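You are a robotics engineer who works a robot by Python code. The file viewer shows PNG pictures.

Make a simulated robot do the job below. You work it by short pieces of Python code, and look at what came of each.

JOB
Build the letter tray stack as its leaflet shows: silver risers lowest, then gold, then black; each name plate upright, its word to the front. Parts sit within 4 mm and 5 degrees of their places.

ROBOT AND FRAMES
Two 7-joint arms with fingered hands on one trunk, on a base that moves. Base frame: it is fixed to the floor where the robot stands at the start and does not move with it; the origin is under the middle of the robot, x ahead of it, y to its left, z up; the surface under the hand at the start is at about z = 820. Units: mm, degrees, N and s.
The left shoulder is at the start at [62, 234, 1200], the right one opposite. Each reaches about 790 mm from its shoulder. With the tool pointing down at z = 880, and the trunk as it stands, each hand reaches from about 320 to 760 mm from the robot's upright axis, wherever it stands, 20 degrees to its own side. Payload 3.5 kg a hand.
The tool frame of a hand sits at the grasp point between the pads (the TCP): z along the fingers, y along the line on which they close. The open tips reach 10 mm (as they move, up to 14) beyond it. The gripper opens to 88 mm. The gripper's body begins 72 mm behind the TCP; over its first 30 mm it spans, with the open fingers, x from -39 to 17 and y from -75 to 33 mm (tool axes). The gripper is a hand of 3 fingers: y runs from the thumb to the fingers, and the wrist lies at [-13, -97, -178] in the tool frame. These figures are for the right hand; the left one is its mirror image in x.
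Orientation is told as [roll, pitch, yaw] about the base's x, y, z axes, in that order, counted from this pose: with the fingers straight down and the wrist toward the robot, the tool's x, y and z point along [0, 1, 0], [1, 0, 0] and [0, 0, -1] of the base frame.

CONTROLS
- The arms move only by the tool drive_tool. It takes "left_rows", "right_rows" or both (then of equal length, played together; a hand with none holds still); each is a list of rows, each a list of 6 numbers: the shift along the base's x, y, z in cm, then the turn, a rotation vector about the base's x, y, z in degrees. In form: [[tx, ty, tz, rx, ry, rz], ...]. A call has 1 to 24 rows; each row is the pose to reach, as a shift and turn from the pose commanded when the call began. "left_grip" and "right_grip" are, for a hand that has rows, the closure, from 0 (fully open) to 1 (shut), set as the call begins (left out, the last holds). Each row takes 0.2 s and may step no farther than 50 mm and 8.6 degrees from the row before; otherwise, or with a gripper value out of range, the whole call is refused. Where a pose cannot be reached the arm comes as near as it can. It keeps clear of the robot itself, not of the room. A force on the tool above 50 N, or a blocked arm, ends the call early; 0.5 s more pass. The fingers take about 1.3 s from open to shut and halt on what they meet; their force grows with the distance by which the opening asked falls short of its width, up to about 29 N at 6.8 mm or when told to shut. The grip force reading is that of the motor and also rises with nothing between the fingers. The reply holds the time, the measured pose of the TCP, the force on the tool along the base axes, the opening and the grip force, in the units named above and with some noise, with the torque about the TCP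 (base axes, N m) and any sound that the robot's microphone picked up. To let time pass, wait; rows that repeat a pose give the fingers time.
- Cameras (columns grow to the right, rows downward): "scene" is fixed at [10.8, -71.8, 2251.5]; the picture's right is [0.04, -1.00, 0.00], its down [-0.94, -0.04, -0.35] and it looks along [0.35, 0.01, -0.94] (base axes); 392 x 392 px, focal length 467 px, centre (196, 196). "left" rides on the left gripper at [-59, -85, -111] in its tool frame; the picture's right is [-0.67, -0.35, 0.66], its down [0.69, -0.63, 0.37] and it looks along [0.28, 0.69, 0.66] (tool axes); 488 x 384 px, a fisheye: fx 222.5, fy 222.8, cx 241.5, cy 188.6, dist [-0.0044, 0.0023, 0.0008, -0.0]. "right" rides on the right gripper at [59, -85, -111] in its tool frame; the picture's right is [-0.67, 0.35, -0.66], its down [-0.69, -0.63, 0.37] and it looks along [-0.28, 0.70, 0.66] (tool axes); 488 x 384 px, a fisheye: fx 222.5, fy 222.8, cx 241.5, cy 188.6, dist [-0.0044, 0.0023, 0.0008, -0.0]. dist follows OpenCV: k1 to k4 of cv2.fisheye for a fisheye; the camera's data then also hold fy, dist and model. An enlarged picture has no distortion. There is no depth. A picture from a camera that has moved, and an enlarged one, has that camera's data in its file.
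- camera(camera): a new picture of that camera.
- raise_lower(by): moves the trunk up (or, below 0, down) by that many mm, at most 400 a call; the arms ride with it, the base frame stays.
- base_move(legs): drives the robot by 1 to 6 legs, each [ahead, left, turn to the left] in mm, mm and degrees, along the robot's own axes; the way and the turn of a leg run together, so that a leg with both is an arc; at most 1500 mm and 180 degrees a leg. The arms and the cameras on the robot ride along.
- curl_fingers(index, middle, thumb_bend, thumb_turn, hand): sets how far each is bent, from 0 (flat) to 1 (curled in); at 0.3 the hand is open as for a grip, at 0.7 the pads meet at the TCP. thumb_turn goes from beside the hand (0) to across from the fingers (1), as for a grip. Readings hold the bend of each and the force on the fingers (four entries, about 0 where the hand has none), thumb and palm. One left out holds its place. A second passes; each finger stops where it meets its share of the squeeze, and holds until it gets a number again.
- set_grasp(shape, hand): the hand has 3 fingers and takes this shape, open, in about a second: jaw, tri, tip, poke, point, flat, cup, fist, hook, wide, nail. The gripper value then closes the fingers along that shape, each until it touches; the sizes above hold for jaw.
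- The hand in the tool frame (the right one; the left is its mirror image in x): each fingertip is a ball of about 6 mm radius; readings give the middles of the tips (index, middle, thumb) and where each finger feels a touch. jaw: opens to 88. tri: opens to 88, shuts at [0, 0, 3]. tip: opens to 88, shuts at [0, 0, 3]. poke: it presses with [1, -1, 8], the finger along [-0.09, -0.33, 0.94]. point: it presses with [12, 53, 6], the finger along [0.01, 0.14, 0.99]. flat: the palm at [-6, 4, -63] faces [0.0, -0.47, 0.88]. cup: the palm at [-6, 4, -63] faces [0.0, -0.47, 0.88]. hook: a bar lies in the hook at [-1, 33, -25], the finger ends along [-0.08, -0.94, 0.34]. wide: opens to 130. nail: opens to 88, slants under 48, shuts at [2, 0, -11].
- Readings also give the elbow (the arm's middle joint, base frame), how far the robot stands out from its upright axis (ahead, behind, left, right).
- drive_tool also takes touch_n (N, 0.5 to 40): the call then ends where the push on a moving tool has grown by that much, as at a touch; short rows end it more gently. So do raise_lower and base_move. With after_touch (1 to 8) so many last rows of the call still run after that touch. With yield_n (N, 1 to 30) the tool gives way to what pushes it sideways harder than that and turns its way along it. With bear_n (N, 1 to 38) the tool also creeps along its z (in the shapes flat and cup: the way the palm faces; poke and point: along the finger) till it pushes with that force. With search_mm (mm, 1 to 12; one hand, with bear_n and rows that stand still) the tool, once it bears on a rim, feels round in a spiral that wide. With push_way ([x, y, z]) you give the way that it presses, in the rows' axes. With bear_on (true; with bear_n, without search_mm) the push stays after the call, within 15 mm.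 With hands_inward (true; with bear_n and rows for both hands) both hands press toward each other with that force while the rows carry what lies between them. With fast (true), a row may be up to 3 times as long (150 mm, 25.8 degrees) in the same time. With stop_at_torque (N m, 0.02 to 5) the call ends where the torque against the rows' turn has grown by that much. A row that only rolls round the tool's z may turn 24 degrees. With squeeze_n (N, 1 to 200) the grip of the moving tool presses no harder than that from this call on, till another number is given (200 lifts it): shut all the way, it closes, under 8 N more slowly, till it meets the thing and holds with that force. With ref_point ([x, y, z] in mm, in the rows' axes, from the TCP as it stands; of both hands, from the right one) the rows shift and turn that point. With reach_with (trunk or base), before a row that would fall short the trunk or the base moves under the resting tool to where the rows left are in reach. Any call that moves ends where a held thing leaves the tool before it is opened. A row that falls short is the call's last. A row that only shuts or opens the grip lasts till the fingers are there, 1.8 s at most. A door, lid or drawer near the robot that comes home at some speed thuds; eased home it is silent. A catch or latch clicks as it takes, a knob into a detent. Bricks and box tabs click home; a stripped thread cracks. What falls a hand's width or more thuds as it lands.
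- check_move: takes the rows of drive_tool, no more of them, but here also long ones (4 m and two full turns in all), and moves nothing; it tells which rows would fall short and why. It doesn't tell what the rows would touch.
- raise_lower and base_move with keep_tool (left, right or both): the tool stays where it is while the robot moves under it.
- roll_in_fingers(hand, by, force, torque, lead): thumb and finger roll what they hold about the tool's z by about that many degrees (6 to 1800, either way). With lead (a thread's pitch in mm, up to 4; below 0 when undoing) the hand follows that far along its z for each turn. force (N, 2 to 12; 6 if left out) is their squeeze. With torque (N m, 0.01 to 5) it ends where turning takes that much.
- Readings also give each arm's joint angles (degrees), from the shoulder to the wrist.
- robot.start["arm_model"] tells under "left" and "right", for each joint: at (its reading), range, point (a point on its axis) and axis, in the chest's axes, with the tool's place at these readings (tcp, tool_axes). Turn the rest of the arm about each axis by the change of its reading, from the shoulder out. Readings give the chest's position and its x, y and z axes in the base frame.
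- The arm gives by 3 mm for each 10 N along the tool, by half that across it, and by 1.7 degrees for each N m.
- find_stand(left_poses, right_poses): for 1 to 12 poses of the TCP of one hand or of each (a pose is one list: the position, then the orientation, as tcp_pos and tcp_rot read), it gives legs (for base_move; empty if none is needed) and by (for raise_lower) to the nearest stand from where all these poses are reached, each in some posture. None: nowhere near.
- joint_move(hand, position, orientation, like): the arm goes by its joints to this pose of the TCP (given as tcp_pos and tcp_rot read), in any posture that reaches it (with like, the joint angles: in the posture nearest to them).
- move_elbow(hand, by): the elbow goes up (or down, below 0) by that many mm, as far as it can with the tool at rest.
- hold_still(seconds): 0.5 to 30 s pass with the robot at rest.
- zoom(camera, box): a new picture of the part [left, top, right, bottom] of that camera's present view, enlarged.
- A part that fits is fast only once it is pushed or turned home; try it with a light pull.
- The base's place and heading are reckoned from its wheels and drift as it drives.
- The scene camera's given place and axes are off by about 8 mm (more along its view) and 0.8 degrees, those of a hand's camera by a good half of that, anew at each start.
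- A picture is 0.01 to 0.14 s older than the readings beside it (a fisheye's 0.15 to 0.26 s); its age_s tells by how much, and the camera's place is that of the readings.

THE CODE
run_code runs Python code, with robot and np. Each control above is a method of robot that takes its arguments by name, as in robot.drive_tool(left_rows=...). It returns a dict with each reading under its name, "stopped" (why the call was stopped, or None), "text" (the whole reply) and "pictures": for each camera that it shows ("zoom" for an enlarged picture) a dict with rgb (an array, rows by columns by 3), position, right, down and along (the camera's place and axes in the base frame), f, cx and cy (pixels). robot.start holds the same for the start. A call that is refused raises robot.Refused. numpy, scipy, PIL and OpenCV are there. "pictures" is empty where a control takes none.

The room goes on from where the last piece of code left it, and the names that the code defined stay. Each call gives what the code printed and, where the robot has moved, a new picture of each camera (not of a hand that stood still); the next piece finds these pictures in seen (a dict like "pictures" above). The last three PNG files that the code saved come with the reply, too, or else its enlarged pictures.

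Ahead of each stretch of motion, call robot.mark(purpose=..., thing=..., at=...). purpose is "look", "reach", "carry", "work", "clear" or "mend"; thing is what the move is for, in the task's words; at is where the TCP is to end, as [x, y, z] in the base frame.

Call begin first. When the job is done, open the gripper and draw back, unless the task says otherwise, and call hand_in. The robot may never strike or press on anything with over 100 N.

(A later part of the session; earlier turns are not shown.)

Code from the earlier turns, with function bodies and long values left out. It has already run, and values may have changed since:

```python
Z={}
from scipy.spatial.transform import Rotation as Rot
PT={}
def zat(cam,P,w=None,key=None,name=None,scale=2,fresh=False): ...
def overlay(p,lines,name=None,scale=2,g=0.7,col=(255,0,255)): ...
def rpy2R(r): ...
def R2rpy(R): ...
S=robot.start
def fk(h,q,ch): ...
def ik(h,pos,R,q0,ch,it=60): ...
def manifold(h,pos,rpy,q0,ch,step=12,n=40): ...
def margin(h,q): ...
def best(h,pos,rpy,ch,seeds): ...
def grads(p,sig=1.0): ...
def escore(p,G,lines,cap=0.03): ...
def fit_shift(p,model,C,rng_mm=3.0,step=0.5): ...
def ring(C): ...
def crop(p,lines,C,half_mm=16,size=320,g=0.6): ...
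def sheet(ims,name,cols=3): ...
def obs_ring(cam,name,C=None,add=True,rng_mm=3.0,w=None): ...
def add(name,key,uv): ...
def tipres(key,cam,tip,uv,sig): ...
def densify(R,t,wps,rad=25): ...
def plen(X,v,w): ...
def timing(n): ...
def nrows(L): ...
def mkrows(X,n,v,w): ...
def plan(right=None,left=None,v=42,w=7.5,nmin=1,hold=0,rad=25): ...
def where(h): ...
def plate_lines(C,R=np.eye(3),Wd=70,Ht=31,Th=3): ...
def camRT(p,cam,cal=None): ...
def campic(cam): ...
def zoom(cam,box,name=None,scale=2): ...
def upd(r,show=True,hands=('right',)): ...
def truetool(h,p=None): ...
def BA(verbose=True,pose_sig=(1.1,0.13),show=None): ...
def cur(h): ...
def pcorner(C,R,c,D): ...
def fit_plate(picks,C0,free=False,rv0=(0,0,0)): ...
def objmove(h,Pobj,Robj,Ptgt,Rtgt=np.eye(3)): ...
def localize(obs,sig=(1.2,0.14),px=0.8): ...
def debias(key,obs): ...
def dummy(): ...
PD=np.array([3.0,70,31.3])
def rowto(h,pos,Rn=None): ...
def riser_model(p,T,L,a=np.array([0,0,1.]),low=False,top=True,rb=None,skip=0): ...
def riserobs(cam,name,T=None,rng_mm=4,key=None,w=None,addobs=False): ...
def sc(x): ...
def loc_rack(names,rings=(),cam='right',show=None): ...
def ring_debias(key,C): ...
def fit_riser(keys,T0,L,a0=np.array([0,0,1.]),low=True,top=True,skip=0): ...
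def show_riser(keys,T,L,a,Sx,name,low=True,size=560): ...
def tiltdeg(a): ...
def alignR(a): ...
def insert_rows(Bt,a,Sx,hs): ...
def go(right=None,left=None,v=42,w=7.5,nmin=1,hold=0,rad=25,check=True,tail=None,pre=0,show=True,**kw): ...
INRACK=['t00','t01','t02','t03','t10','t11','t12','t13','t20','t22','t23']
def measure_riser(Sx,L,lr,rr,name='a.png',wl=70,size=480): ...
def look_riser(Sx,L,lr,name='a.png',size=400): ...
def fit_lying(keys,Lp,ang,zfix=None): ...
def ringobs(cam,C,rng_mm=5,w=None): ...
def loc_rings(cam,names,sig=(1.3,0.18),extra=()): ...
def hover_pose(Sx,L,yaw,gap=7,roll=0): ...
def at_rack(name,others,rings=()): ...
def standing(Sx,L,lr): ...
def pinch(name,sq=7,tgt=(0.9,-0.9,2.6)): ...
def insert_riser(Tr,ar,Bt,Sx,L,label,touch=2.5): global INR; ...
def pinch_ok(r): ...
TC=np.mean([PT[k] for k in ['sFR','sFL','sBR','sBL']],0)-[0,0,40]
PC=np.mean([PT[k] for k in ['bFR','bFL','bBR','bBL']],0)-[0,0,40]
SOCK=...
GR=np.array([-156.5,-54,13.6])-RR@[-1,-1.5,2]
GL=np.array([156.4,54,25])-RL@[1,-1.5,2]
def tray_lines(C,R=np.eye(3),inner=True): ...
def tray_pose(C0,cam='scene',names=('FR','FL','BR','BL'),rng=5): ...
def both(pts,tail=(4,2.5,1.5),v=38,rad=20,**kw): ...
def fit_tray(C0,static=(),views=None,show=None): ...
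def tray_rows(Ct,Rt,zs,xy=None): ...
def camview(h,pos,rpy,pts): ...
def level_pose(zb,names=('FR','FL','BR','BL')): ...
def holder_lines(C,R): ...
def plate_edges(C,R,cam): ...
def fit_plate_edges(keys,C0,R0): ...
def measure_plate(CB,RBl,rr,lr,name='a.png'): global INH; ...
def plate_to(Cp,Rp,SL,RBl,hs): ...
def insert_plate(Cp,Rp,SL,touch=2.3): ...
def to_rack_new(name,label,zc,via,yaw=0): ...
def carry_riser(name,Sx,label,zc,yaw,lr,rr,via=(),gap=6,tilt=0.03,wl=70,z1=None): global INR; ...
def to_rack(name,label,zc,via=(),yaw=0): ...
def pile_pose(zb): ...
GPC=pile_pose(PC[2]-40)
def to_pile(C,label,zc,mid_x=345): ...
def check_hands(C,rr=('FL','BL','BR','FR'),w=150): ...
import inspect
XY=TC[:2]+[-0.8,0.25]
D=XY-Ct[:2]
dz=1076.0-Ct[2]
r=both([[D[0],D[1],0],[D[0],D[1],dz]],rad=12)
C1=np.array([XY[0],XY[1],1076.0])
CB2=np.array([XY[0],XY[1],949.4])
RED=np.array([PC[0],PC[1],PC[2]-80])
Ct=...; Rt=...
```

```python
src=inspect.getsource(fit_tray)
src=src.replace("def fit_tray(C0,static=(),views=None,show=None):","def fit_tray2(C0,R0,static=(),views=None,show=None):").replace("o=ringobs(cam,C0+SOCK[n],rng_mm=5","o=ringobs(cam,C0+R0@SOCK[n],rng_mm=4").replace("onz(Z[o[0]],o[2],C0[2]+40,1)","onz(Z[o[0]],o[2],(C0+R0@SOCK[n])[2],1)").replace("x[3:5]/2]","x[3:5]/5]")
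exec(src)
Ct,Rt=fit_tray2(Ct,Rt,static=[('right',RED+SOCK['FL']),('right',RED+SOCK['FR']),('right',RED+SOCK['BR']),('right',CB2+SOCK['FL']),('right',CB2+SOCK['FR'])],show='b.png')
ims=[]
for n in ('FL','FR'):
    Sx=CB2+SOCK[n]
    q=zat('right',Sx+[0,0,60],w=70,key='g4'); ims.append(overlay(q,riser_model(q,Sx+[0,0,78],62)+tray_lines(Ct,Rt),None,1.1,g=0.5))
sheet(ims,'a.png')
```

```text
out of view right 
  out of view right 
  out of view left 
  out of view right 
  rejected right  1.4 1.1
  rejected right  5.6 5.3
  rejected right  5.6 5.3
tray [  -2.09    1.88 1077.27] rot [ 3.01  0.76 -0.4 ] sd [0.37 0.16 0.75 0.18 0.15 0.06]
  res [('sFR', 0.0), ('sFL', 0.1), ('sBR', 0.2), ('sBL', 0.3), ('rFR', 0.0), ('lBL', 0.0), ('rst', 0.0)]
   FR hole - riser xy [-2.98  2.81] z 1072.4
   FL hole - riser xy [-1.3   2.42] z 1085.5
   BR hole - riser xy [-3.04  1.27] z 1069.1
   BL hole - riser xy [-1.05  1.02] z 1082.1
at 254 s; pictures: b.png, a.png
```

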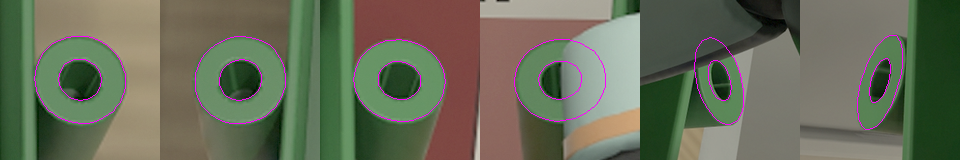

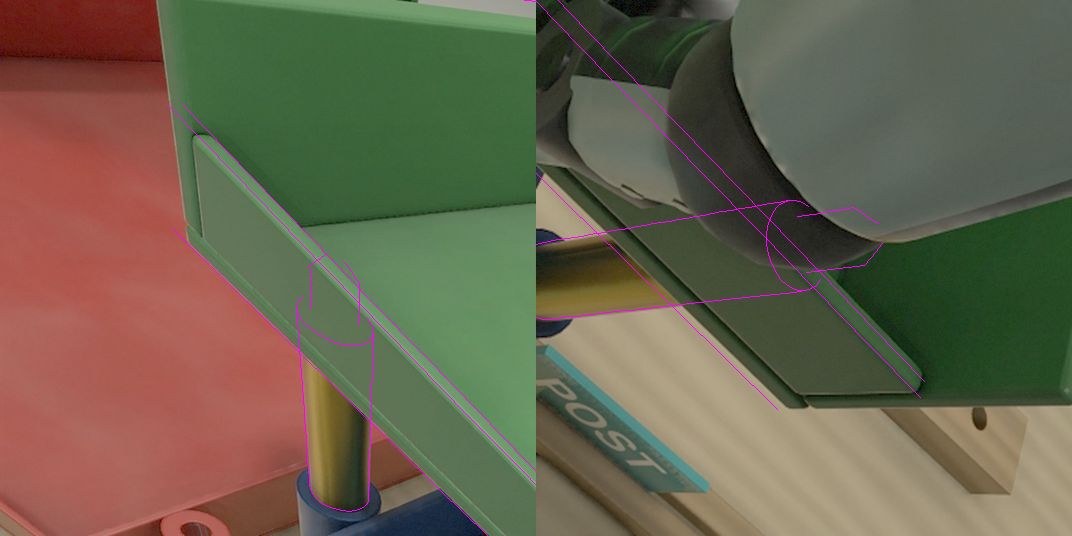

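```python
rw=tray_rows(Ct,Rt,[1076.0,1074.5,1073.0],XY)
for k in rw: rw[k]=[(np.array(rw[k][0])*f).tolist() for f in (0.3,0.7)]+rw[k]
print(rw)
print(robot.check_move(**rw)['text'])
r=upd(robot.drive_tool(**rw,touch_n=5),hands=('right','left'))
C1=np.array([XY[0],XY[1],1073.0])
Ct,Rt=fit_tray2(C1,np.eye(3),static=[('right',RED+SOCK['FR']),('right',CB2+SOCK['FL'])],show='a.png')
```

```text
{'right_rows': [[0.045149999999999996, -0.06011999999999999, -0.01122, -0.90354, -0.22916999999999998, 0.11973], [0.10534999999999999, -0.14028, -0.026180000000000002, -2.10826, -0.5347299999999999, 0.27937], [0.1505, -0.2004, -0.0374, -3.0118, -0.7639, 0.3991], [0.1505, -0.2004, -0.1874, -3.0118, -0.7639, 0.3991], [0.1505, -0.2004, -0.3374, -3.0118, -0.7639, 0.3991]], 'left_rows': [[0.016829999999999998, 0.025799999999999997, -0.06057, -0.90354, -0.22916999999999998, 0.11973], [0.03926999999999999, 0.06019999999999999, -0.14132999999999998, -2.10826, -0.5347299999999999, 0.27937], [0.0561, 0.086, -0.2019, -3.0118, -0.7639, 0.3991], [0.0561, 0.086, -0.3519, -3.0118, -0.7639, 0.3991], [0.0561, 0.086, -0.5019, -3.0118, -0.7639, 0.3991]]}
every row is in reach
left fingertips at the last pose, as now bent (base frame): [[638.0, -14.0, 1096.0], [638.0, 1.0, 1096.0], [629.0, -9.0, 1095.0]]
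right fingertips at the last pose, as now bent (base frame): [[323.0, -113.0, 1085.0], [325.0, -126.0, 1086.0], [316.0, -118.0, 1087.0]]
t 255.2 stopped: None
  right [321.3, -118.2, 1090.6] [-2.7, 4.4, 0.1] F [2.4, 1.5, -1.7] T [0.04, -0.09, 0.0] w 0.0 g 29.1 
     q [104.5, 64.3, -73.6, 140.3, 112.8, -109.5, 133.9] elb [244.3, -405.6, 1305.7] ff [18.9, 9.6, 0.1, 0.0, 25.7, 0.1] tips [[5.4, 4.2, 3.0], [-8.9, 4.0, 3.2], [-0.5, -4.5, 1.9]]
  left [634.3, -10.3, 1097.6] [-2.8, -10.7, 0.9] F [-1.8, -0.8, -1.8] T [-0.02, 0.06, -0.03] w 0.0 g 29.0 
     q [97.3, 24.4, -67.2, 60.6, 73.7, -82.0, 86.3] elb [317.9, 232.3, 1226.6] ff [15.7, 10.5, 0.1, 0.1, 29.0, 0.0] tips [[-5.2, 3.4, 3.3], [10.1, 3.5, 1.5], [-0.1, -5.1, 2.9]]
    left_touch [[-4.7, 0.4, 2.3], [10.3, 1.4, 1.6], [-0.8, -2.7, 1.7]]
    right_touch [[4.8, 2.1, 3.7], [-9.2, 1.6, 2.7], [-0.7, -2.7, 1.9]]
    left joints allow a turn about the tool's z of [70.0, -40.0]
    right joints allow a turn about the tool's z of [80.0, -130.0]
  rejected scene  4.0 3.0
  out of view right 
  out of view right 
  out of view left 
  rejected right  5.6 5.6
tray [  -0.61   -0.57 1073.76] rot [-0.12  0.26 -0.39] sd [0.4  0.22 0.81 0.27 0.19 0.07]
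  res [('sFR', 0.1), ('sFL', 0.1), ('sBR', 0.1), ('rFR', 0.0), ('lBL', 0.1), ('rst', 0.0)]
   FR hole - riser xy [-1.44  0.2 ] z 1074.6
   FL hole - riser xy [0.1  0.16] z 1074.1
   BR hole - riser xy [-1.48 -1.36] z 1073.5
   BL hole - riser xy [ 0.37 -1.27] z 1072.9
at 255 s; pictures: scene, right, left, a.png
```

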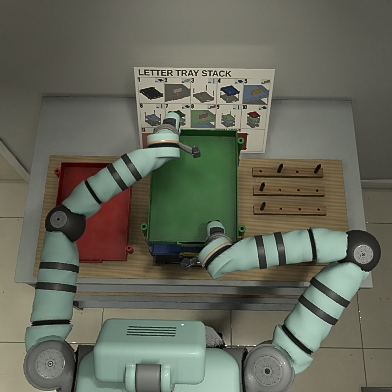

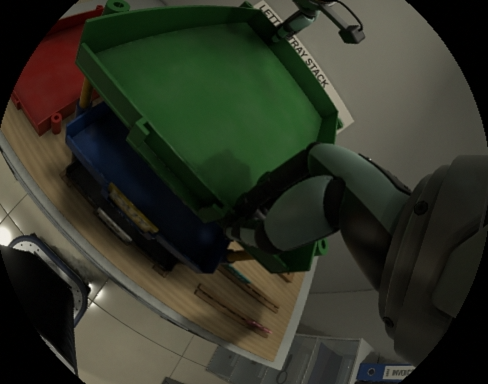

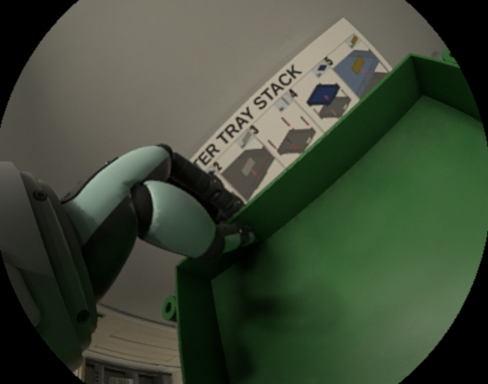

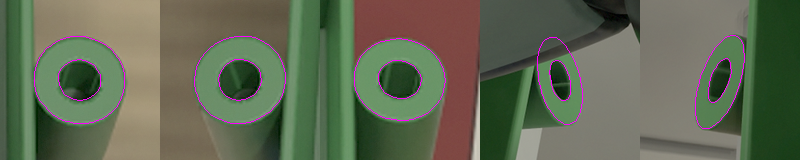

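```python
zb=TC[2]+222-0.1
rw=tray_rows(Ct,Rt,zb+np.array([20.5,18.5,16.5,14,11,7,3,0,-2,-4,-6]),XY)
print(robot.check_move(**rw)['text'][:30])
r=upd(robot.drive_tool(**rw,touch_n=5),hands=('right','left'))
R_,t_=cur('right'); 
C1=np.array([XY[0],XY[1],zb+1])
Ct,Rt=fit_tray2(C1,np.eye(3),static=[('right',RED+SOCK['FR']),('right',CB2+SOCK['FL'])],show='a.png')
```

```text
every row is in reach
left fin
t 257.7 stopped: stopped in row 10 (right hand): the force on the tool changed by as much as was asked; the commanded pose now lies on the row's line, as far along as the tool got
  right [321.1, -116.4, 1066.5] [-2.7, 3.9, 0.5] F [0.7, 0.4, -0.2] T [-0.01, -0.03, -0.03] w 0.0 g 29.2 
     q [101.4, 63.2, -75.3, 141.8, 107.3, -108.9, 135.4] elb [248.3, -405.3, 1284.1] ff [18.4, 9.2, 0.0, 0.0, 27.1, 0.0] tips [[5.3, 2.9, 2.3], [-8.7, 3.7, 2.2], [-0.5, -4.5, 1.9]]
  left [634.0, -7.8, 1077.0] [-2.8, -11.0, 1.3] F [-0.8, -0.4, -0.1] T [0.02, 0.05, -0.03] w 0.0 g 28.6 
     q [96.3, 24.8, -69.8, 62.1, 72.1, -80.1, 88.6] elb [321.4, 230.9, 1213.9] ff [17.0, 9.9, 0.1, 0.0, 27.7, 0.1] tips [[-5.1, 3.1, 1.7], [10.1, 3.5, 1.5], [-0.1, -5.1, 2.9]]
    left_touch [[-4.9, -0.2, 2.0], [9.5, 1.4, 1.3], [-0.1, -2.8, 2.9]]
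    right_touch [[5.6, 0.5, 2.8], [-8.8, 1.2, 3.2], [-0.1, -2.5, 1.6]]
    left joints allow a turn about the tool's z of [70.0, -40.0]
    right joints allow a turn about the tool's z of [80.0, -130.0]
    stopped in row 10 (right hand) the force on the tool changed by as much as was asked; the commanded pose now lies on the row's line, as far along as the tool got
  rejected scene  4.4 2.9
  out of view right 
  out of view right 
  out of view left 
  rejected right  5.6 5.4
tray [  -0.46    0.42 1051.01] rot [-0.04 -0.08 -0.1 ] sd [0.39 0.22 0.8  0.27 0.19 0.07]
  res [('sFR', 0.1), ('sFL', 0.1), ('sBR', 0.1), ('rFR', 0.0), ('lBL', 0.0), ('rst', 0.0)]
   FR hole - riser xy [-0.67  0.56] z 1050.9
   FL hole - riser xy [-0.38  0.52] z 1050.7
   BR hole - riser xy [-0.7   0.26] z 1051.3
   BL hole - riser xy [-0.1   0.36] z 1051.1
at 258 s; pictures: scene, right, left, a.png
```

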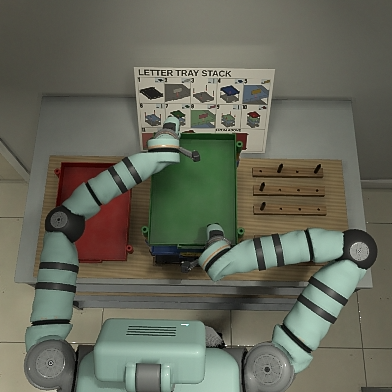

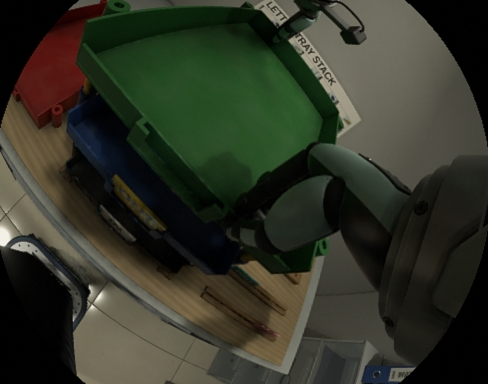

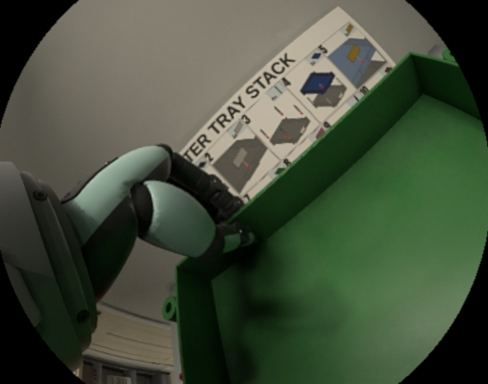

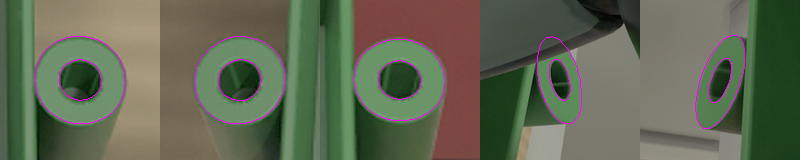

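```python
Pm=(PT['fileL']+PT['fileR'])/2
RP_=rpy2R([0,-8,-3]); gp=Pm+[0,0,-4.8]-RP_@[-1,-1.5,2]
R_,t_=cur('right'); Rl,tl=cur('left')
wr=[(t_+[2,0,76],None,20),([400,-250,1142],[0,-3,-2],60),([360,-400,1040],RP_,70),(gp+[0,0,70],RP_,30),(gp,RP_)]
wl=[(tl+[0,0,58],None,20),([600,120,1200],[0,-18,-35],60),([560,265,1235],[0,-25,-62])]
rows=plan(wr,wl,44,7.5); print(len(rows['right_rows'])); print(robot.check_move(**rows)['text'])
```

```text
15
every row is in reach
left fingertips at the last pose, as now bent (base frame): [[557.0, 260.0, 1235.0], [571.0, 266.0, 1235.0], [558.0, 269.0, 1231.0]]
right fingertips at the last pose, as now bent (base frame): [[337.0, -423.0, 857.0], [337.0, -437.0, 859.0], [329.0, -427.0, 857.0]]
at 258 s; pictures: scene
```

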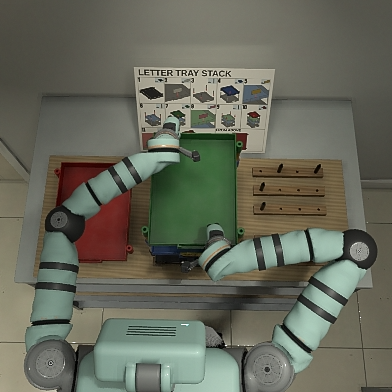

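```python
robot.mark(purpose='reach',thing='pink FILE name plate',at=gp.tolist())
rows=plan(wr[:-1]+[(gp+[0,0,14],RP_)],wl,44,7.5)
for d in (7,4.5,2.5):
    x=list(rows['right_rows'][-1]); x[2]-=d/10; rows['right_rows'].append(x); rows['left_rows'].append(rows['left_rows'][-1])
for k in rows: rows[k]=[[0,0,0.05,0,0,0],[0,0,0.15,0,0,0]]+rows[k]
print(len(rows['right_rows']),robot.check_move(**rows)['text'][:30])
r=upd(robot.drive_tool(**rows,right_grip=0.68,left_grip=0.62),hands=('right','left'))
R,t=loc_rack(INRACK)
print('plate in tool',(Pm+[0,0,-4.8]-t)@R)
q=zat('right',Pm-[0,0,5],w=140,key='p1'); overlay(q,plate_lines(Pm),'a.png',1.4,g=0.6)
CB,RBl=level_pose(zb)
```

```text
20 every row is in reach
left fin
t 263.7 stopped: None
  right [333.2, -427.7, 859.9] [0.0, -8.4, -3.0] F [0.4, 0.4, -0.6] T [-0.03, 0.0, -0.01] w 27.2 g 0.1 
     q [49.7, 104.1, -92.0, 125.4, 0.7, -35.2, 121.2] elb [52.0, -533.0, 1242.9] ff [0.0, 0.1, 0.0, 0.0, 0.0, 0.0] tips [[4.5, 20.1, 3.3], [-8.7, 20.5, 2.3], [0.1, -21.1, 2.7]]
  left [560.1, 264.8, 1232.1] [0.2, -25.5, -62.2] F [0.0, 0.1, -0.1] T [0.0, -0.03, 0.02] w 32.6 g 0.0 
     q [78.5, 62.8, -30.1, 62.3, 144.2, -90.7, -16.6] elb [243.2, 438.0, 1212.7] ff [0.1, 0.0, 0.1, 0.0, 0.0, 0.1] tips [[-4.8, 21.7, 3.2], [9.0, 21.8, 3.1], [0.0, -23.8, 2.9]]
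    left joints allow a turn about the tool's z of [30.0, -170.0]
    right joints allow a turn about the tool's z of [60.0, -20.0]
stop ('right', 83) [-0.63  0.39 -1.79  0.04 -0.12 -0.03] res [-0.3 -0.3  0.3  0.4 -0.4 -0.2  0.4  0.1]
true tool [ 333.26 -426.15  859.57] [-0.03 -8.27 -3.13]
plate in tool [-1.3  -0.26  3.48]
level ['FR', 'FL', 'BR', 'BL'] [-1.14  0.43] yaw -0.04 res [[0.1, -0.0], [0.0, 0.1], [0.0, -0.1], [-0.1, 0.1]]
at 264 s; pictures: scene, right, left, a.png
```

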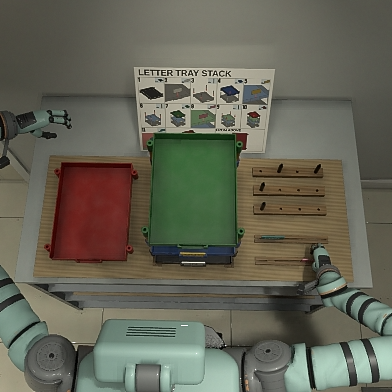

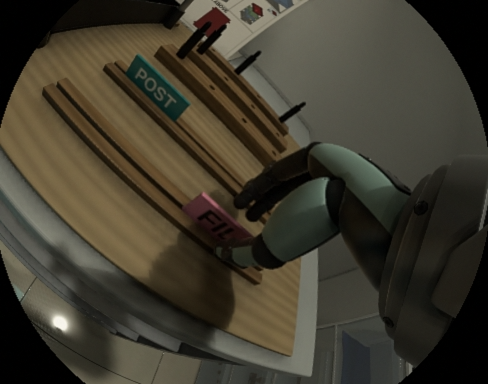

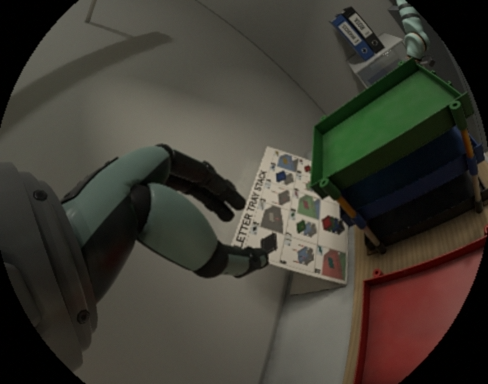

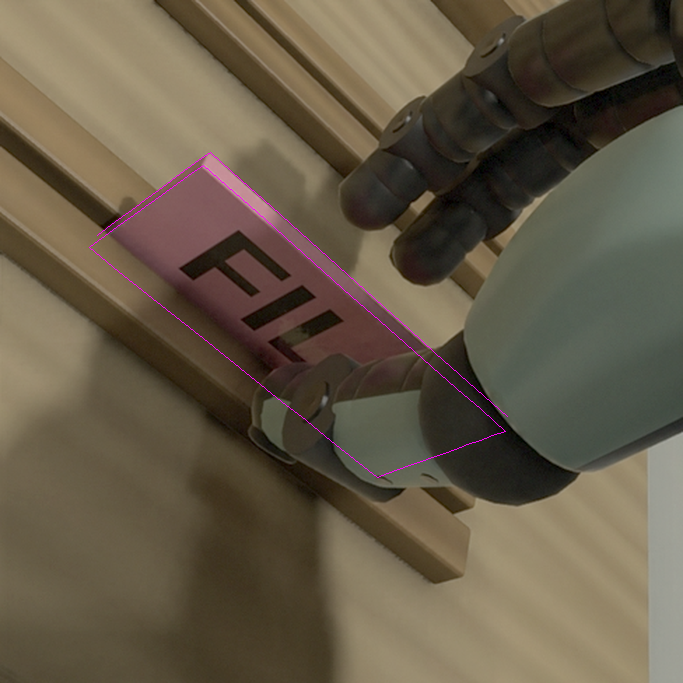

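```python
R,t=cur('right'); e=(Pm+[0,0,-4.8]-t)@R-[-1,-1.5,2]; d=R@e/10
robot.mark(purpose='reach',thing='pink FILE name plate',at=(t+d*10).tolist())
r=upd(robot.drive_tool(right_rows=[list(d)+[0,0,0]]*9,right_grip=1.0,squeeze_n=200))
R,t=loc_rack(INRACK)
q=zat('right',Pm-[0,0,5],w=140,key='p1'); overlay(q,plate_lines(Pm+[0.3,-0.5,1.4]),'a.png',1.4,g=0.6)
```

```text
t 265.6 stopped: None
  right [334.8, -428.7, 859.6] [0.0, -8.2, -3.1] F [-1.7, -1.1, 1.4] T [0.02, 0.04, 0.02] w 0.1 g 29.3 
     q [49.7, 103.7, -92.0, 124.8, 0.8, -34.8, 121.0] elb [56.1, -532.0, 1241.5] ff [16.5, 10.4, 0.1, 0.1, 28.9, 0.1] tips [[5.0, 6.2, 2.8], [-12.0, 6.2, 2.9], [-0.9, -4.2, 1.6]]
    left_mean force [-0.14, -0.01, -0.2]
    right_mean force [-0.64, -0.05, 0.35]
    right_touch [[4.9, 1.0, 2.0], [-11.7, 2.8, 1.9], [-1.0, -0.9, 3.1]]
    right joints allow a turn about the tool's z of [60.0, -20.0]
stop ('right', 84) [ 0.38  0.42 -0.68  0.02 -0.03  0.12] res [-0.1 -0.3  0.   0.4 -0.1 -0.2  0.1  0.1]
true tool [ 334.22 -427.77  857.8 ] [-0.07 -8.15 -3.1 ]
at 266 s; pictures: scene, right, a.png
```

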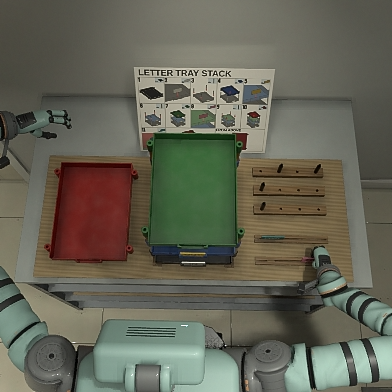

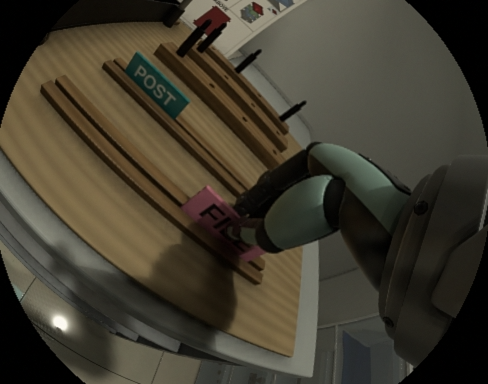

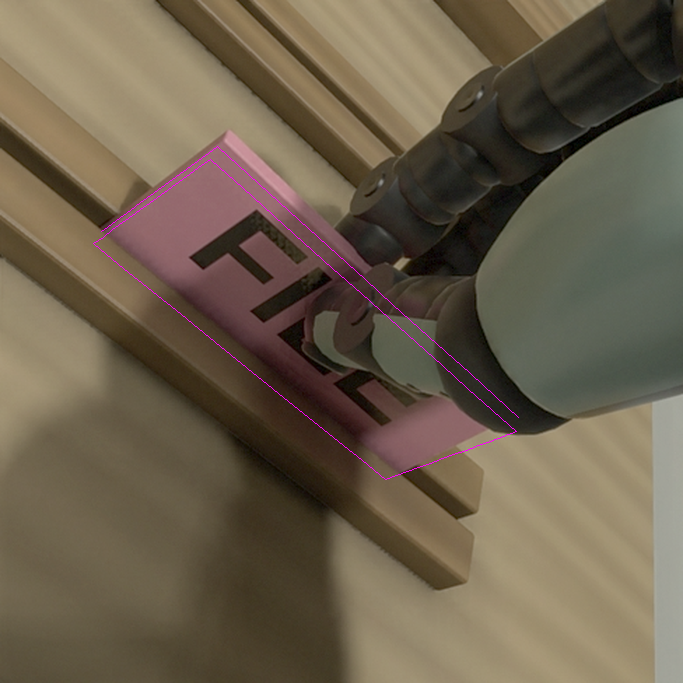

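```python
zat('right',Pm-[0,0,5],w=125,key='pa'); zat('scene',Pm-[0,0,10],w=44,key='pb')
res=[fit_plate_edges(['pa','pb'],Pm+np.array(dp),Rot.from_rotvec(np.radians(rv)).as_matrix()) for dp,rv in [((0.3,-0.5,1.4),(0,0,0)),((2,0,2),(0,4,0)),((1,0,3),(0,2,-2)),((3,0,1),(0,6,0)),((1,0,3),(2,2,2))]]
res.sort(key=lambda x:-x[2])
for Cp,Rp,sc in res: print(round(sc*1000,1),Cp-Pm,np.degrees(Rot.from_matrix(Rp).as_rotvec()))
Cp,Rp,_=res[0]
sheet([overlay(Z[k],plate_edges(Cp,Rp,Z[k]['cam']),None,620/Z[k]['rgb'].shape[0],0.65) for k in ['pa','pb']],'a.png')
```

```text
29.2 [ 2.87 -0.47  2.32] [-0.04  0.94 -1.71]
29.2 [ 2.87 -0.47  2.32] [-0.04  0.95 -1.72]
29.2 [ 2.87 -0.47  2.32] [-0.04  0.94 -1.71]
29.2 [ 2.88 -0.48  2.31] [-0.04  0.96 -1.72]
25.7 [0.89 0.18 4.55] [1.12 0.38 0.89]
at 266 s; pictures: a.png
```

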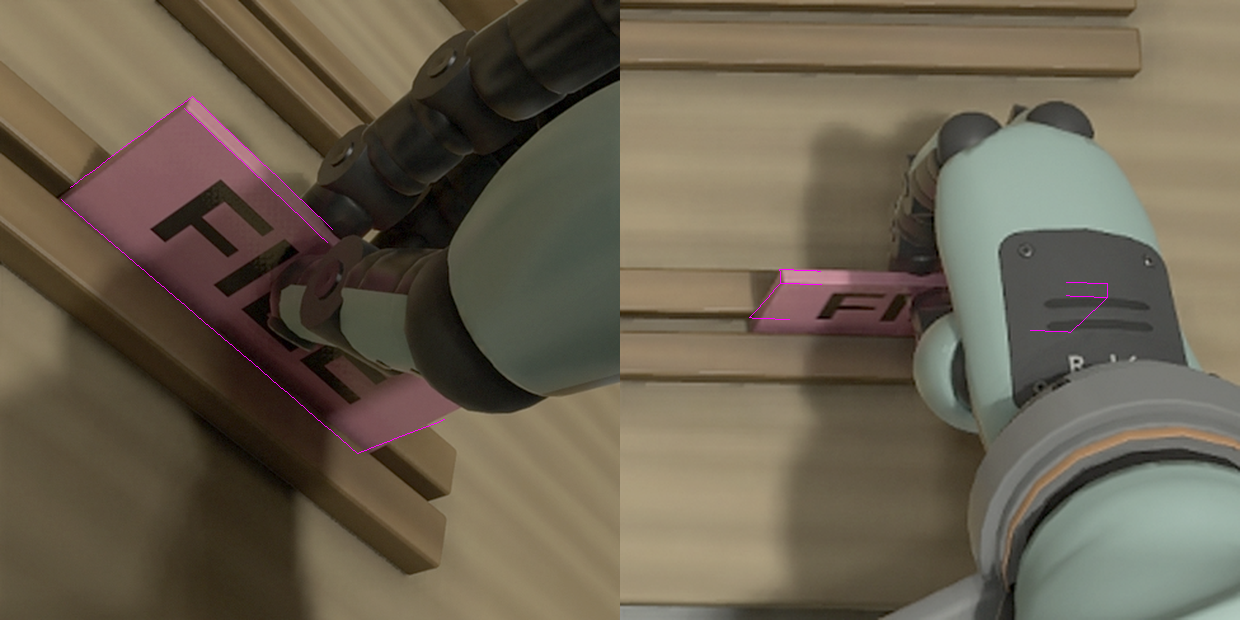

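```python
SL=CB+RBl@[-159.6,0.05,22.3]; print(SL,S['chest position'],S['chest axes'])
ch=(np.array(S['chest axes']).T,np.array(S['chest position']))
p_,R_,pts,axs=fk('right',S['right_joint angles'],ch); print(p_,pts)
seed=[101.4, 63.2, -75.3, 141.8, 107.3, -108.9, 135.4]
for z in (1080,1105,1164,1190):
  for pit in (0,-4,-8,-12,-16,-20):
    q,e=ik('right',np.array([319.,-62.,z]),rpy2R([0,pit,-2]),seed,ch,it=150)
    print(z,pit,np.round(q),round(e,1))
dummy()
```

```text
[ 317.26  -61.91 1073.7 ] [-40.2, 0.1, 1184.4] [[0.9946, -0.0005, -0.1036], [0.0005, 1.0, 0.0001], [0.1036, -0.0002, 0.9946]]
[ 333.2  -426.42  861.12] [[  -3.05 -170.92 1181.81]
 [  12.66 -236.27 1187.04]
 [  19.22 -323.44 1209.89]
 [  53.52 -530.9  1242.12]
 [ 112.7  -516.41 1167.92]
 [ 211.25 -431.95 1023.19]
 [ 250.23 -434.29  984.5 ]]
1080 0 [ 108.   52.  -78.  138.  108. -112.  149.] 0.0
1080 -4 [ 109.   52.  -80.  140.  106. -114.  153.] 0.0
1080 -8 [ 111.   50.  -82.  143.  103. -117.  158.] 0.0
1080 -12 [  94.   45.  -67.  144.  114. -147.  172.] 0.7
1080 -16 [ 102.   45.  -76.  144.  108. -139.  172.] 6.9
1080 -20 [ 159.   30. -126.  144.   80.  -71.  172.] 9.6
1105 0 [ 111.   54.  -76.  137.  113. -112.  146.] 0.0
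1105 -4 [ 112.   53.  -77.  139.  110. -114.  151.] 0.0
1105 -8 [ 113.   52.  -79.  142.  108. -116.  155.] 0.0
1105 -12 [ 115.   51.  -81.  144.  105. -119.  160.] 0.0
1105 -16 [ 102.   46.  -70.  144.  115. -144.  172.] 4.3
1105 -20 [ 112.   46.  -80.  144.  109. -134.  172.] 10.4
1164 0 [ 118.   57.  -72.  132.  123. -113.  140.] 0.0
1164 -4 [ 119.   57.  -72.  135.  121. -114.  144.] 0.0
1164 -8 [ 120.   56.  -73.  137.  118. -116.  148.] 0.0
1164 -12 [ 121.   56.  -75.  140.  115. -118.  152.] 0.0
1164 -16 [ 122.   55.  -76.  142.  113. -120.  156.] 0.0
1164 -20 [ 120.   53.  -75.  144.  113. -127.  163.] 0.0
1190 0 [ 121.   58.  -71.  129.  128. -114.  138.] 0.0
1190 -4 [ 122.   58.  -71.  132.  125. -115.  141.] 0.0
1190 -8 [ 122.   58.  -71.  135.  122. -117.  145.] 0.0
1190 -12 [ 123.   57.  -72.  137.  120. -118.  148.] 0.0
1190 -16 [ 124.   56.  -74.  139.  117. -120.  152.] 0.0
1190 -20 [ 126.   56.  -75.  142.  115. -122.  157.] 0.0
at 266 s; pictures: _.png
```

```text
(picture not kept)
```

```python
def segd(P,a,b):
    ab=b-a; s=np.clip(((P-a)@ab)/(ab@ab),0,1); return np.linalg.norm(P-(a+s[:,None]*ab),axis=1).min()
def stackpts(top,tips=None):
    P=[]
    for x in np.linspace(313,635,12):
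        for y in np.linspace(-178,53,10):
            for z in (top,top-40,top-100): P.append([x,y,z if x>330 else z-15])
    for n in SOCK:
        for z in np.linspace(top-100,tips or top,8): P.append([*(TC+SOCK[n])[:2],z])
    return np.array(P)
def report(h,label,pos,rpy,chx,seed,P):
    sols=manifold(h,np.array(pos,float),rpy,ik(h,np.array(pos,float),rpy2R(rpy),seed,chx,it=150)[0],chx,step=12,n=10)
    if not sols: print('  ',label,'NONE'); return
    o=[]
    for q in sols:
        pts=fk(h,q,chx)[2]; o.append((int(pts[3][2]),int(min(segd(P,pts[1],pts[3]),segd(P,pts[3],pts[5]))),int(margin(h,q).min())))
    print('  ',label,'q4',int(sols[0][3]),'(elb z,clear,margin)',o[::max(1,len(o)//6)])
RED=np.array([PC[0],PC[1],PC[2]-80])
for dy in (0,-45):
    chx=(ch[0],ch[1]+[0,dy,0]); print(dy)
    P3=stackpts(1091); P3r=stackpts(1091,1151); P4=stackpts(1175)
    report('right','plate3',[319,-62,1080],[0,-15,-2],chx,seed,P3)
    report('right','plate4',[319,-62,1164],[0,-15,-2],chx,seed,P4)
    report('right','t03',[629,-458,886],[0,0,0],chx,[70,60,-70,50,40,-50,110],P3r)
    report('right','t01',[629,-338,886],[0,0,0],chx,[70,60,-70,50,40,-50,110],P3r)
    report('right','t20',[499,-278,886],[0,0,15],chx,[70,60,-70,80,40,-50,110],P3r)
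    report('right','POST',[403,-307,858],[0,-8,-3],chx,[50,100,-92,125,1,-35,121],P4)
    report('right','BL3',[602,62,1128],[0,0,25],chx,[100,20,-70,60,75,-85,100],P3)
    report('right','pileR',RED+GR,[0,5,0],chx,[100.1,-6.6,-93.4,77.5,88.1,-94.6,141.0],P3r)
    report('left','pileL',RED+GL,[0,-10,0],chx,[64.5,53.4,-63.6,67.2,61.0,-45.3,54.8],P3r)
    report('left','stackL',np.array([477,-62,1160])+GL,[0,-10,0],chx,[96.3,24.8,-69.8,62.1,72.1,-80.1,88.6],P4)
dummy()
```

```text
0
   plate3 NONE
   plate4 q4 140 (elb z,clear,margin) [(1494, 201, 3), (1464, 201, 2), (1429, 201, 2), (1389, 201, 2), (1347, 194, 2), (1307, 172, 3)]
   t03 q4 30 (elb z,clear,margin) [(1163, 214, 6), (1154, 221, 22), (1143, 226, 28), (1129, 224, 28), (1115, 221, 28), (1101, 214, 28), (1090, 205, 28), (1082, 193, 28)]
   t01 q4 56 (elb z,clear,margin) [(1232, 160, 2), (1221, 172, 15), (1196, 173, 36), (1156, 173, 55), (1109, 173, 54), (1061, 173, 54), (1026, 156, 51)]
   t20 q4 99 (elb z,clear,margin) [(1300, 138, 0), (1284, 138, 9), (1256, 138, 24), (1213, 138, 43), (1160, 138, 43), (1097, 138, 44), (1021, 138, 45)]
   POST q4 123 (elb z,clear,margin) [(1274, 144, 0), (1235, 144, 20), (1197, 144, 19), (1157, 144, 19), (1106, 144, 20), (1033, 144, 21)]
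   BL3 q4 44 (elb z,clear,margin) [(1335, 215, 2), (1316, 215, 27), (1284, 196, 42), (1245, 156, 40), (1207, 120, 33), (1181, 98, 23), (1172, 97, 14)]
   pileR q4 70 (elb z,clear,margin) [(1240, 106, 2), (1212, 84, 8), (1170, 62, 12), (1119, 53, 13), (1066, 60, 12), (1020, 77, 9), (989, 96, 4)]
   pileL q4 60 (elb z,clear,margin) [(1206, 270, 9), (1192, 270, 22), (1160, 270, 45), (1113, 270, 59), (1061, 270, 58), (1013, 270, 55), (985, 251, 41)]
   stackL q4 47 (elb z,clear,margin) [(1369, 170, 2), (1356, 170, 23), (1328, 165, 46), (1287, 150, 45), (1243, 124, 40), (1208, 91, 31), (1189, 62, 21)]
-45
   plate3 q4 137 (elb z,clear,margin) [(1483, 201, 4), (1476, 201, 5), (1464, 201, 5), (1449, 201, 5), (1430, 201, 5), (1408, 201, 4), (1384, 201, 4), (1358, 201, 2), (1331, 201, 1)]
   plate4 q4 134 (elb z,clear,margin) [(1501, 201, 3), (1490, 201, 8), (1475, 201, 9), (1459, 201, 9), (1441, 201, 9), (1421, 201, 9), (1400, 201, 9), (1378, 201, 9), (1356, 194, 9), (1335, 183, 5), (1315, 172, 1)]
   t03 q4 44 (elb z,clear,margin) [(1200, 245, 2), (1185, 259, 28), (1160, 270, 43), (1127, 270, 42), (1091, 262, 42), (1060, 243, 42)]
   t01 q4 60 (elb z,clear,margin) [(1239, 173, 3), (1222, 173, 20), (1185, 173, 45), (1136, 173, 58), (1083, 173, 58), (1036, 173, 55), (1009, 158, 41)]
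   t20 q4 101 (elb z,clear,margin) [(1301, 138, 2), (1278, 138, 14), (1237, 138, 34), (1184, 138, 41), (1121, 138, 42), (1047, 138, 42), (973, 138, 43)]
   POST q4 124 (elb z,clear,margin) [(1273, 144, 2), (1228, 144, 18), (1181, 144, 17), (1131, 144, 17), (1070, 144, 18), (992, 144, 19)]
   BL3 q4 25 (elb z,clear,margin) [(1289, 202, 4), (1279, 193, 23), (1263, 178, 23), (1245, 161, 23), (1231, 149, 22), (1223, 143, 16), (1221, 145, 11)]
   pileR q4 54 (elb z,clear,margin) [(1169, 80, 1), (1151, 74, 2), (1132, 71, 3), (1112, 72, 3), (1091, 75, 2), (1072, 79, 1), (1054, 82, 0)]
   pileL q4 56 (elb z,clear,margin) [(1196, 260, 12), (1188, 268, 20), (1160, 270, 43), (1117, 270, 54), (1069, 270, 54), (1024, 267, 54), (995, 237, 46)]
   stackL q4 56 (elb z,clear,margin) [(1389, 170, 3), (1372, 170, 23), (1336, 168, 47), (1287, 150, 54), (1235, 120, 47), (1191, 79, 37), (1168, 39, 25)]
at 266 s; pictures: _.png
```

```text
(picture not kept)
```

```python
R,t=cur('right')
Cp=Pm+[2.87,-0.47,2.3]; Rp=Rot.from_rotvec(np.radians([0,6.5,-1.7])).as_matrix()
INH=((Cp-t)@R,R.T@Rp)
B=pcorner(Cp,Rp,(0,0,1),PD)
Rtg=RBl@Rot.from_rotvec(np.radians([0,4.5,0])).as_matrix()
tp,Rn=objmove('right',B,Rp,SL+[0,0,9],Rtg); print(tp,R2rpy(Rn))
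wr=[(t+[0,0,70],None,30),([385,-385,1070],[0,-8,-2],70),([405,-255,1148],[0,-6,-2],60),([345,-105,1146],[0,-8,-2],40),(tp+[0,0,26],Rn,12),(tp+[0,0,12],Rn)]
rows=plan(wr,None,42,7.5)
for d in (6,4,2):
    x=list(rows['right_rows'][-1]); x[2]-=d/10; rows['right_rows'].append(x)
print(len(rows['right_rows']),robot.check_move(**rows)['text']); print(np.round(np.array(rows['right_rows'])[:,:3]*10+t))
dummy()
```

```text
[ 317.82  -61.81 1108.44] [  0.08 -10.15  -1.47]
19 every row is in reach
right fingertips at the last pose, as now bent (base frame): [[324.0, -57.0, 1107.0], [325.0, -74.0, 1107.0], [315.0, -63.0, 1107.0]]
[[ 334. -428.  880.]
 [ 336. -427.  921.]
 [ 345. -418.  959.]
 [ 358. -407.  996.]
 [ 371. -394. 1032.]
 [ 382. -373. 1065.]
 [ 390. -345. 1092.]
 [ 396. -311. 1114.]
 [ 399. -276. 1133.]
 [ 394. -237. 1144.]
 [ 382. -199. 1147.]
 [ 367. -161. 1147.]
 [ 352. -123. 1146.]
 [ 334.  -88. 1141.]
 [ 320.  -65. 1134.]
 [ 318.  -62. 1120.]
 [ 318.  -62. 1114.]
 [ 318.  -62. 1110.]
 [ 318.  -62. 1108.]]
at 266 s; pictures: scene, _.png
```

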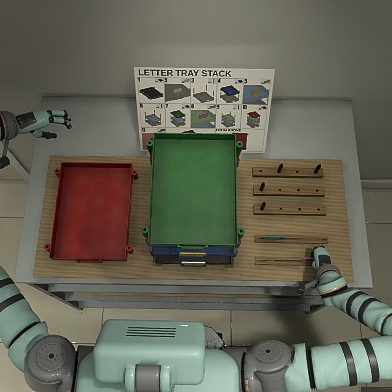

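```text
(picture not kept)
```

```python
robot.mark(purpose='carry',thing='pink FILE name plate',at=(tp-[0,0,27]).tolist())
rows['right_rows']=[[0,0,0.7,0,0,0]]+rows['right_rows']
r=upd(robot.drive_tool(**rows))
Cp,Rp,SL=measure_plate(CB,RBl,['FL','FR','BL'],['FL','BR','BL','FR'])
```

```text
t 270.5 stopped: None
  right [319.5, -62.4, 1109.3] [0.0, -10.0, -1.3] F [0.9, 1.5, -0.1] T [0.01, 0.01, 0.02] w 0.1 g 29.1 
     q [115.7, 52.4, -79.8, 142.9, 107.3, -116.4, 156.4] elb [267.0, -340.7, 1340.4] ff [16.5, 10.5, 0.0, 0.1, 27.1, 0.0] tips [[5.0, 6.2, 2.8], [-8.9, 4.4, 3.2], [1.8, -4.3, 2.0]]
    right_touch [[5.9, 3.0, 2.9], [-8.6, 2.4, 1.9], [0.7, -1.0, 2.1]]
    right joints allow a turn about the tool's z of [70.0, -10.0]
  rejected left  8.1 5.9
stop ('left', 49) [ 0.04 -0.22 -1.86 -0.04  0.02  0.  ] res [ 0.5 -0.  -0.2  0.2 -0.  -0.2]
stop ('right', 85) [-0.88 -1.3  -1.32  0.08  0.08  0.02] res [-0.2 -0.   0.  -0.1  0.3  0.1]
holder debias pa [-0.45  0.21]
holder debias pb [-0.43  0.5 ]
   57.3 foot-slot [2.43 3.04 9.32] rot [ 1.17  2.12 -3.15]
   57.3 foot-slot [2.43 3.05 9.33] rot [ 1.17  2.12 -3.16]
   57.3 foot-slot [2.43 3.05 9.32] rot [ 1.18  2.12 -3.15]
tool [ 318.27  -60.19 1109.2 ] [-0.   -9.98 -1.32] in tool [ 0.71  3.39 -4.57]
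at 271 s; pictures: scene, right, a.png
```

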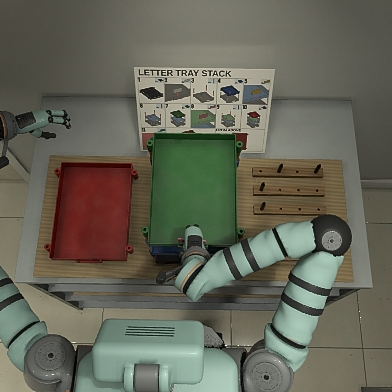

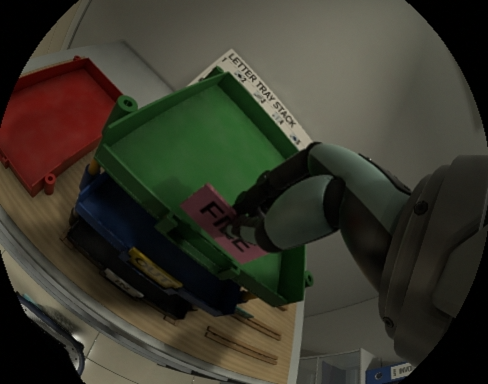

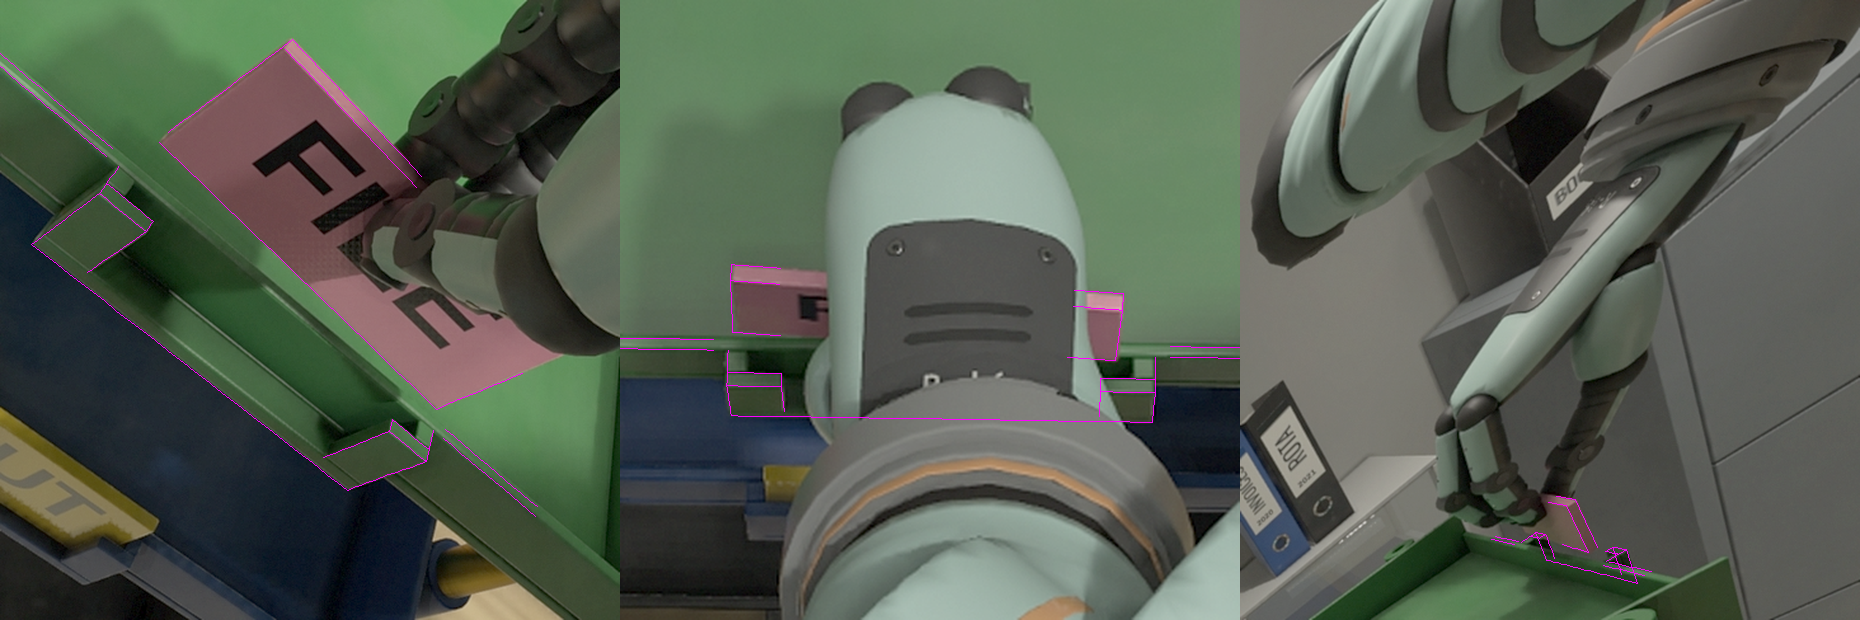

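```python
for tl_ in (2.1,2.8,3.4,4.0):
    Rtg=RBl@Rot.from_rotvec(np.radians([0,tl_,0])).as_matrix()
    c=robot.check_move(right_rows=plate_to(Cp,Rp,SL,Rtg,[7,3,-5,-12,-21]))['text']; print(tl_,c[:200])
    if 'every row is in reach' in c: break
rw=plate_to(Cp,Rp,SL,Rtg,[7,4.5,3.5,3]); rw=[(np.array(rw[0])*f).tolist() for f in (0.3,0.7)]+rw
if 'every row is in reach' in c:
    r=upd(robot.drive_tool(right_rows=rw))
    Cp,Rp,SL=measure_plate(CB,RBl,['FL','FR','BL'],['FL','BR','BL','FR'])
```

```text
2.1 every row is in reach
right fingertips at the last pose, as now bent (base frame): [[322.0, -59.0, 1077.0], [322.0, -73.0, 1077.0], [313.0, -64.0, 1076.0]]
t 272.2 stopped: None
  right [316.6, -64.2, 1104.0] [-1.2, -9.9, 1.7] F [0.7, 0.2, -0.4] T [-0.01, 0.0, 0.04] w 0.1 g 28.9 
     q [106.0, 51.0, -71.7, 144.0, 109.5, -126.3, 156.6] elb [280.5, -345.9, 1300.2] ff [16.4, 10.6, 0.1, 0.1, 27.0, 0.0] tips [[5.0, 6.2, 2.8], [-8.9, 4.4, 3.2], [1.8, -4.3, 2.0]]
    right_touch [[5.9, 2.8, 3.4], [-8.8, 1.7, 2.6], [0.2, -1.7, 2.1]]
    right joints allow a turn about the tool's z of [10.0, 0.0]
  rejected left  8.1 5.9
stop ('left', 50) [ 0.03 -0.19 -1.93 -0.03  0.04 -0.04] res [ 0.3 -0.2 -0.2  0.1 -0.  -0. ]
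stop ('right', 86) [-0.54 -0.64 -1.15  0.08  0.08 -0.05] res [-0.2  0.   0.1 -0.1  0.2  0. ]
holder debias pa [-0.25  0.11]
holder debias pb [-0.54  0.15]
   60.4 foot-slot [-0.05 -0.89  3.06] rot [-0.91  0.91 -1.09]
   60.4 foot-slot [-0.05 -0.9   3.06] rot [-0.92  0.92 -1.09]
   60.4 foot-slot [-0.05 -0.89  3.06] rot [-0.92  0.91 -1.09]
tool [ 315.61  -63.45 1103.13] [-1.18 -9.92  1.72] in tool [ 0.98  2.95 -4.5 ]
at 272 s; pictures: scene, right, a.png
```

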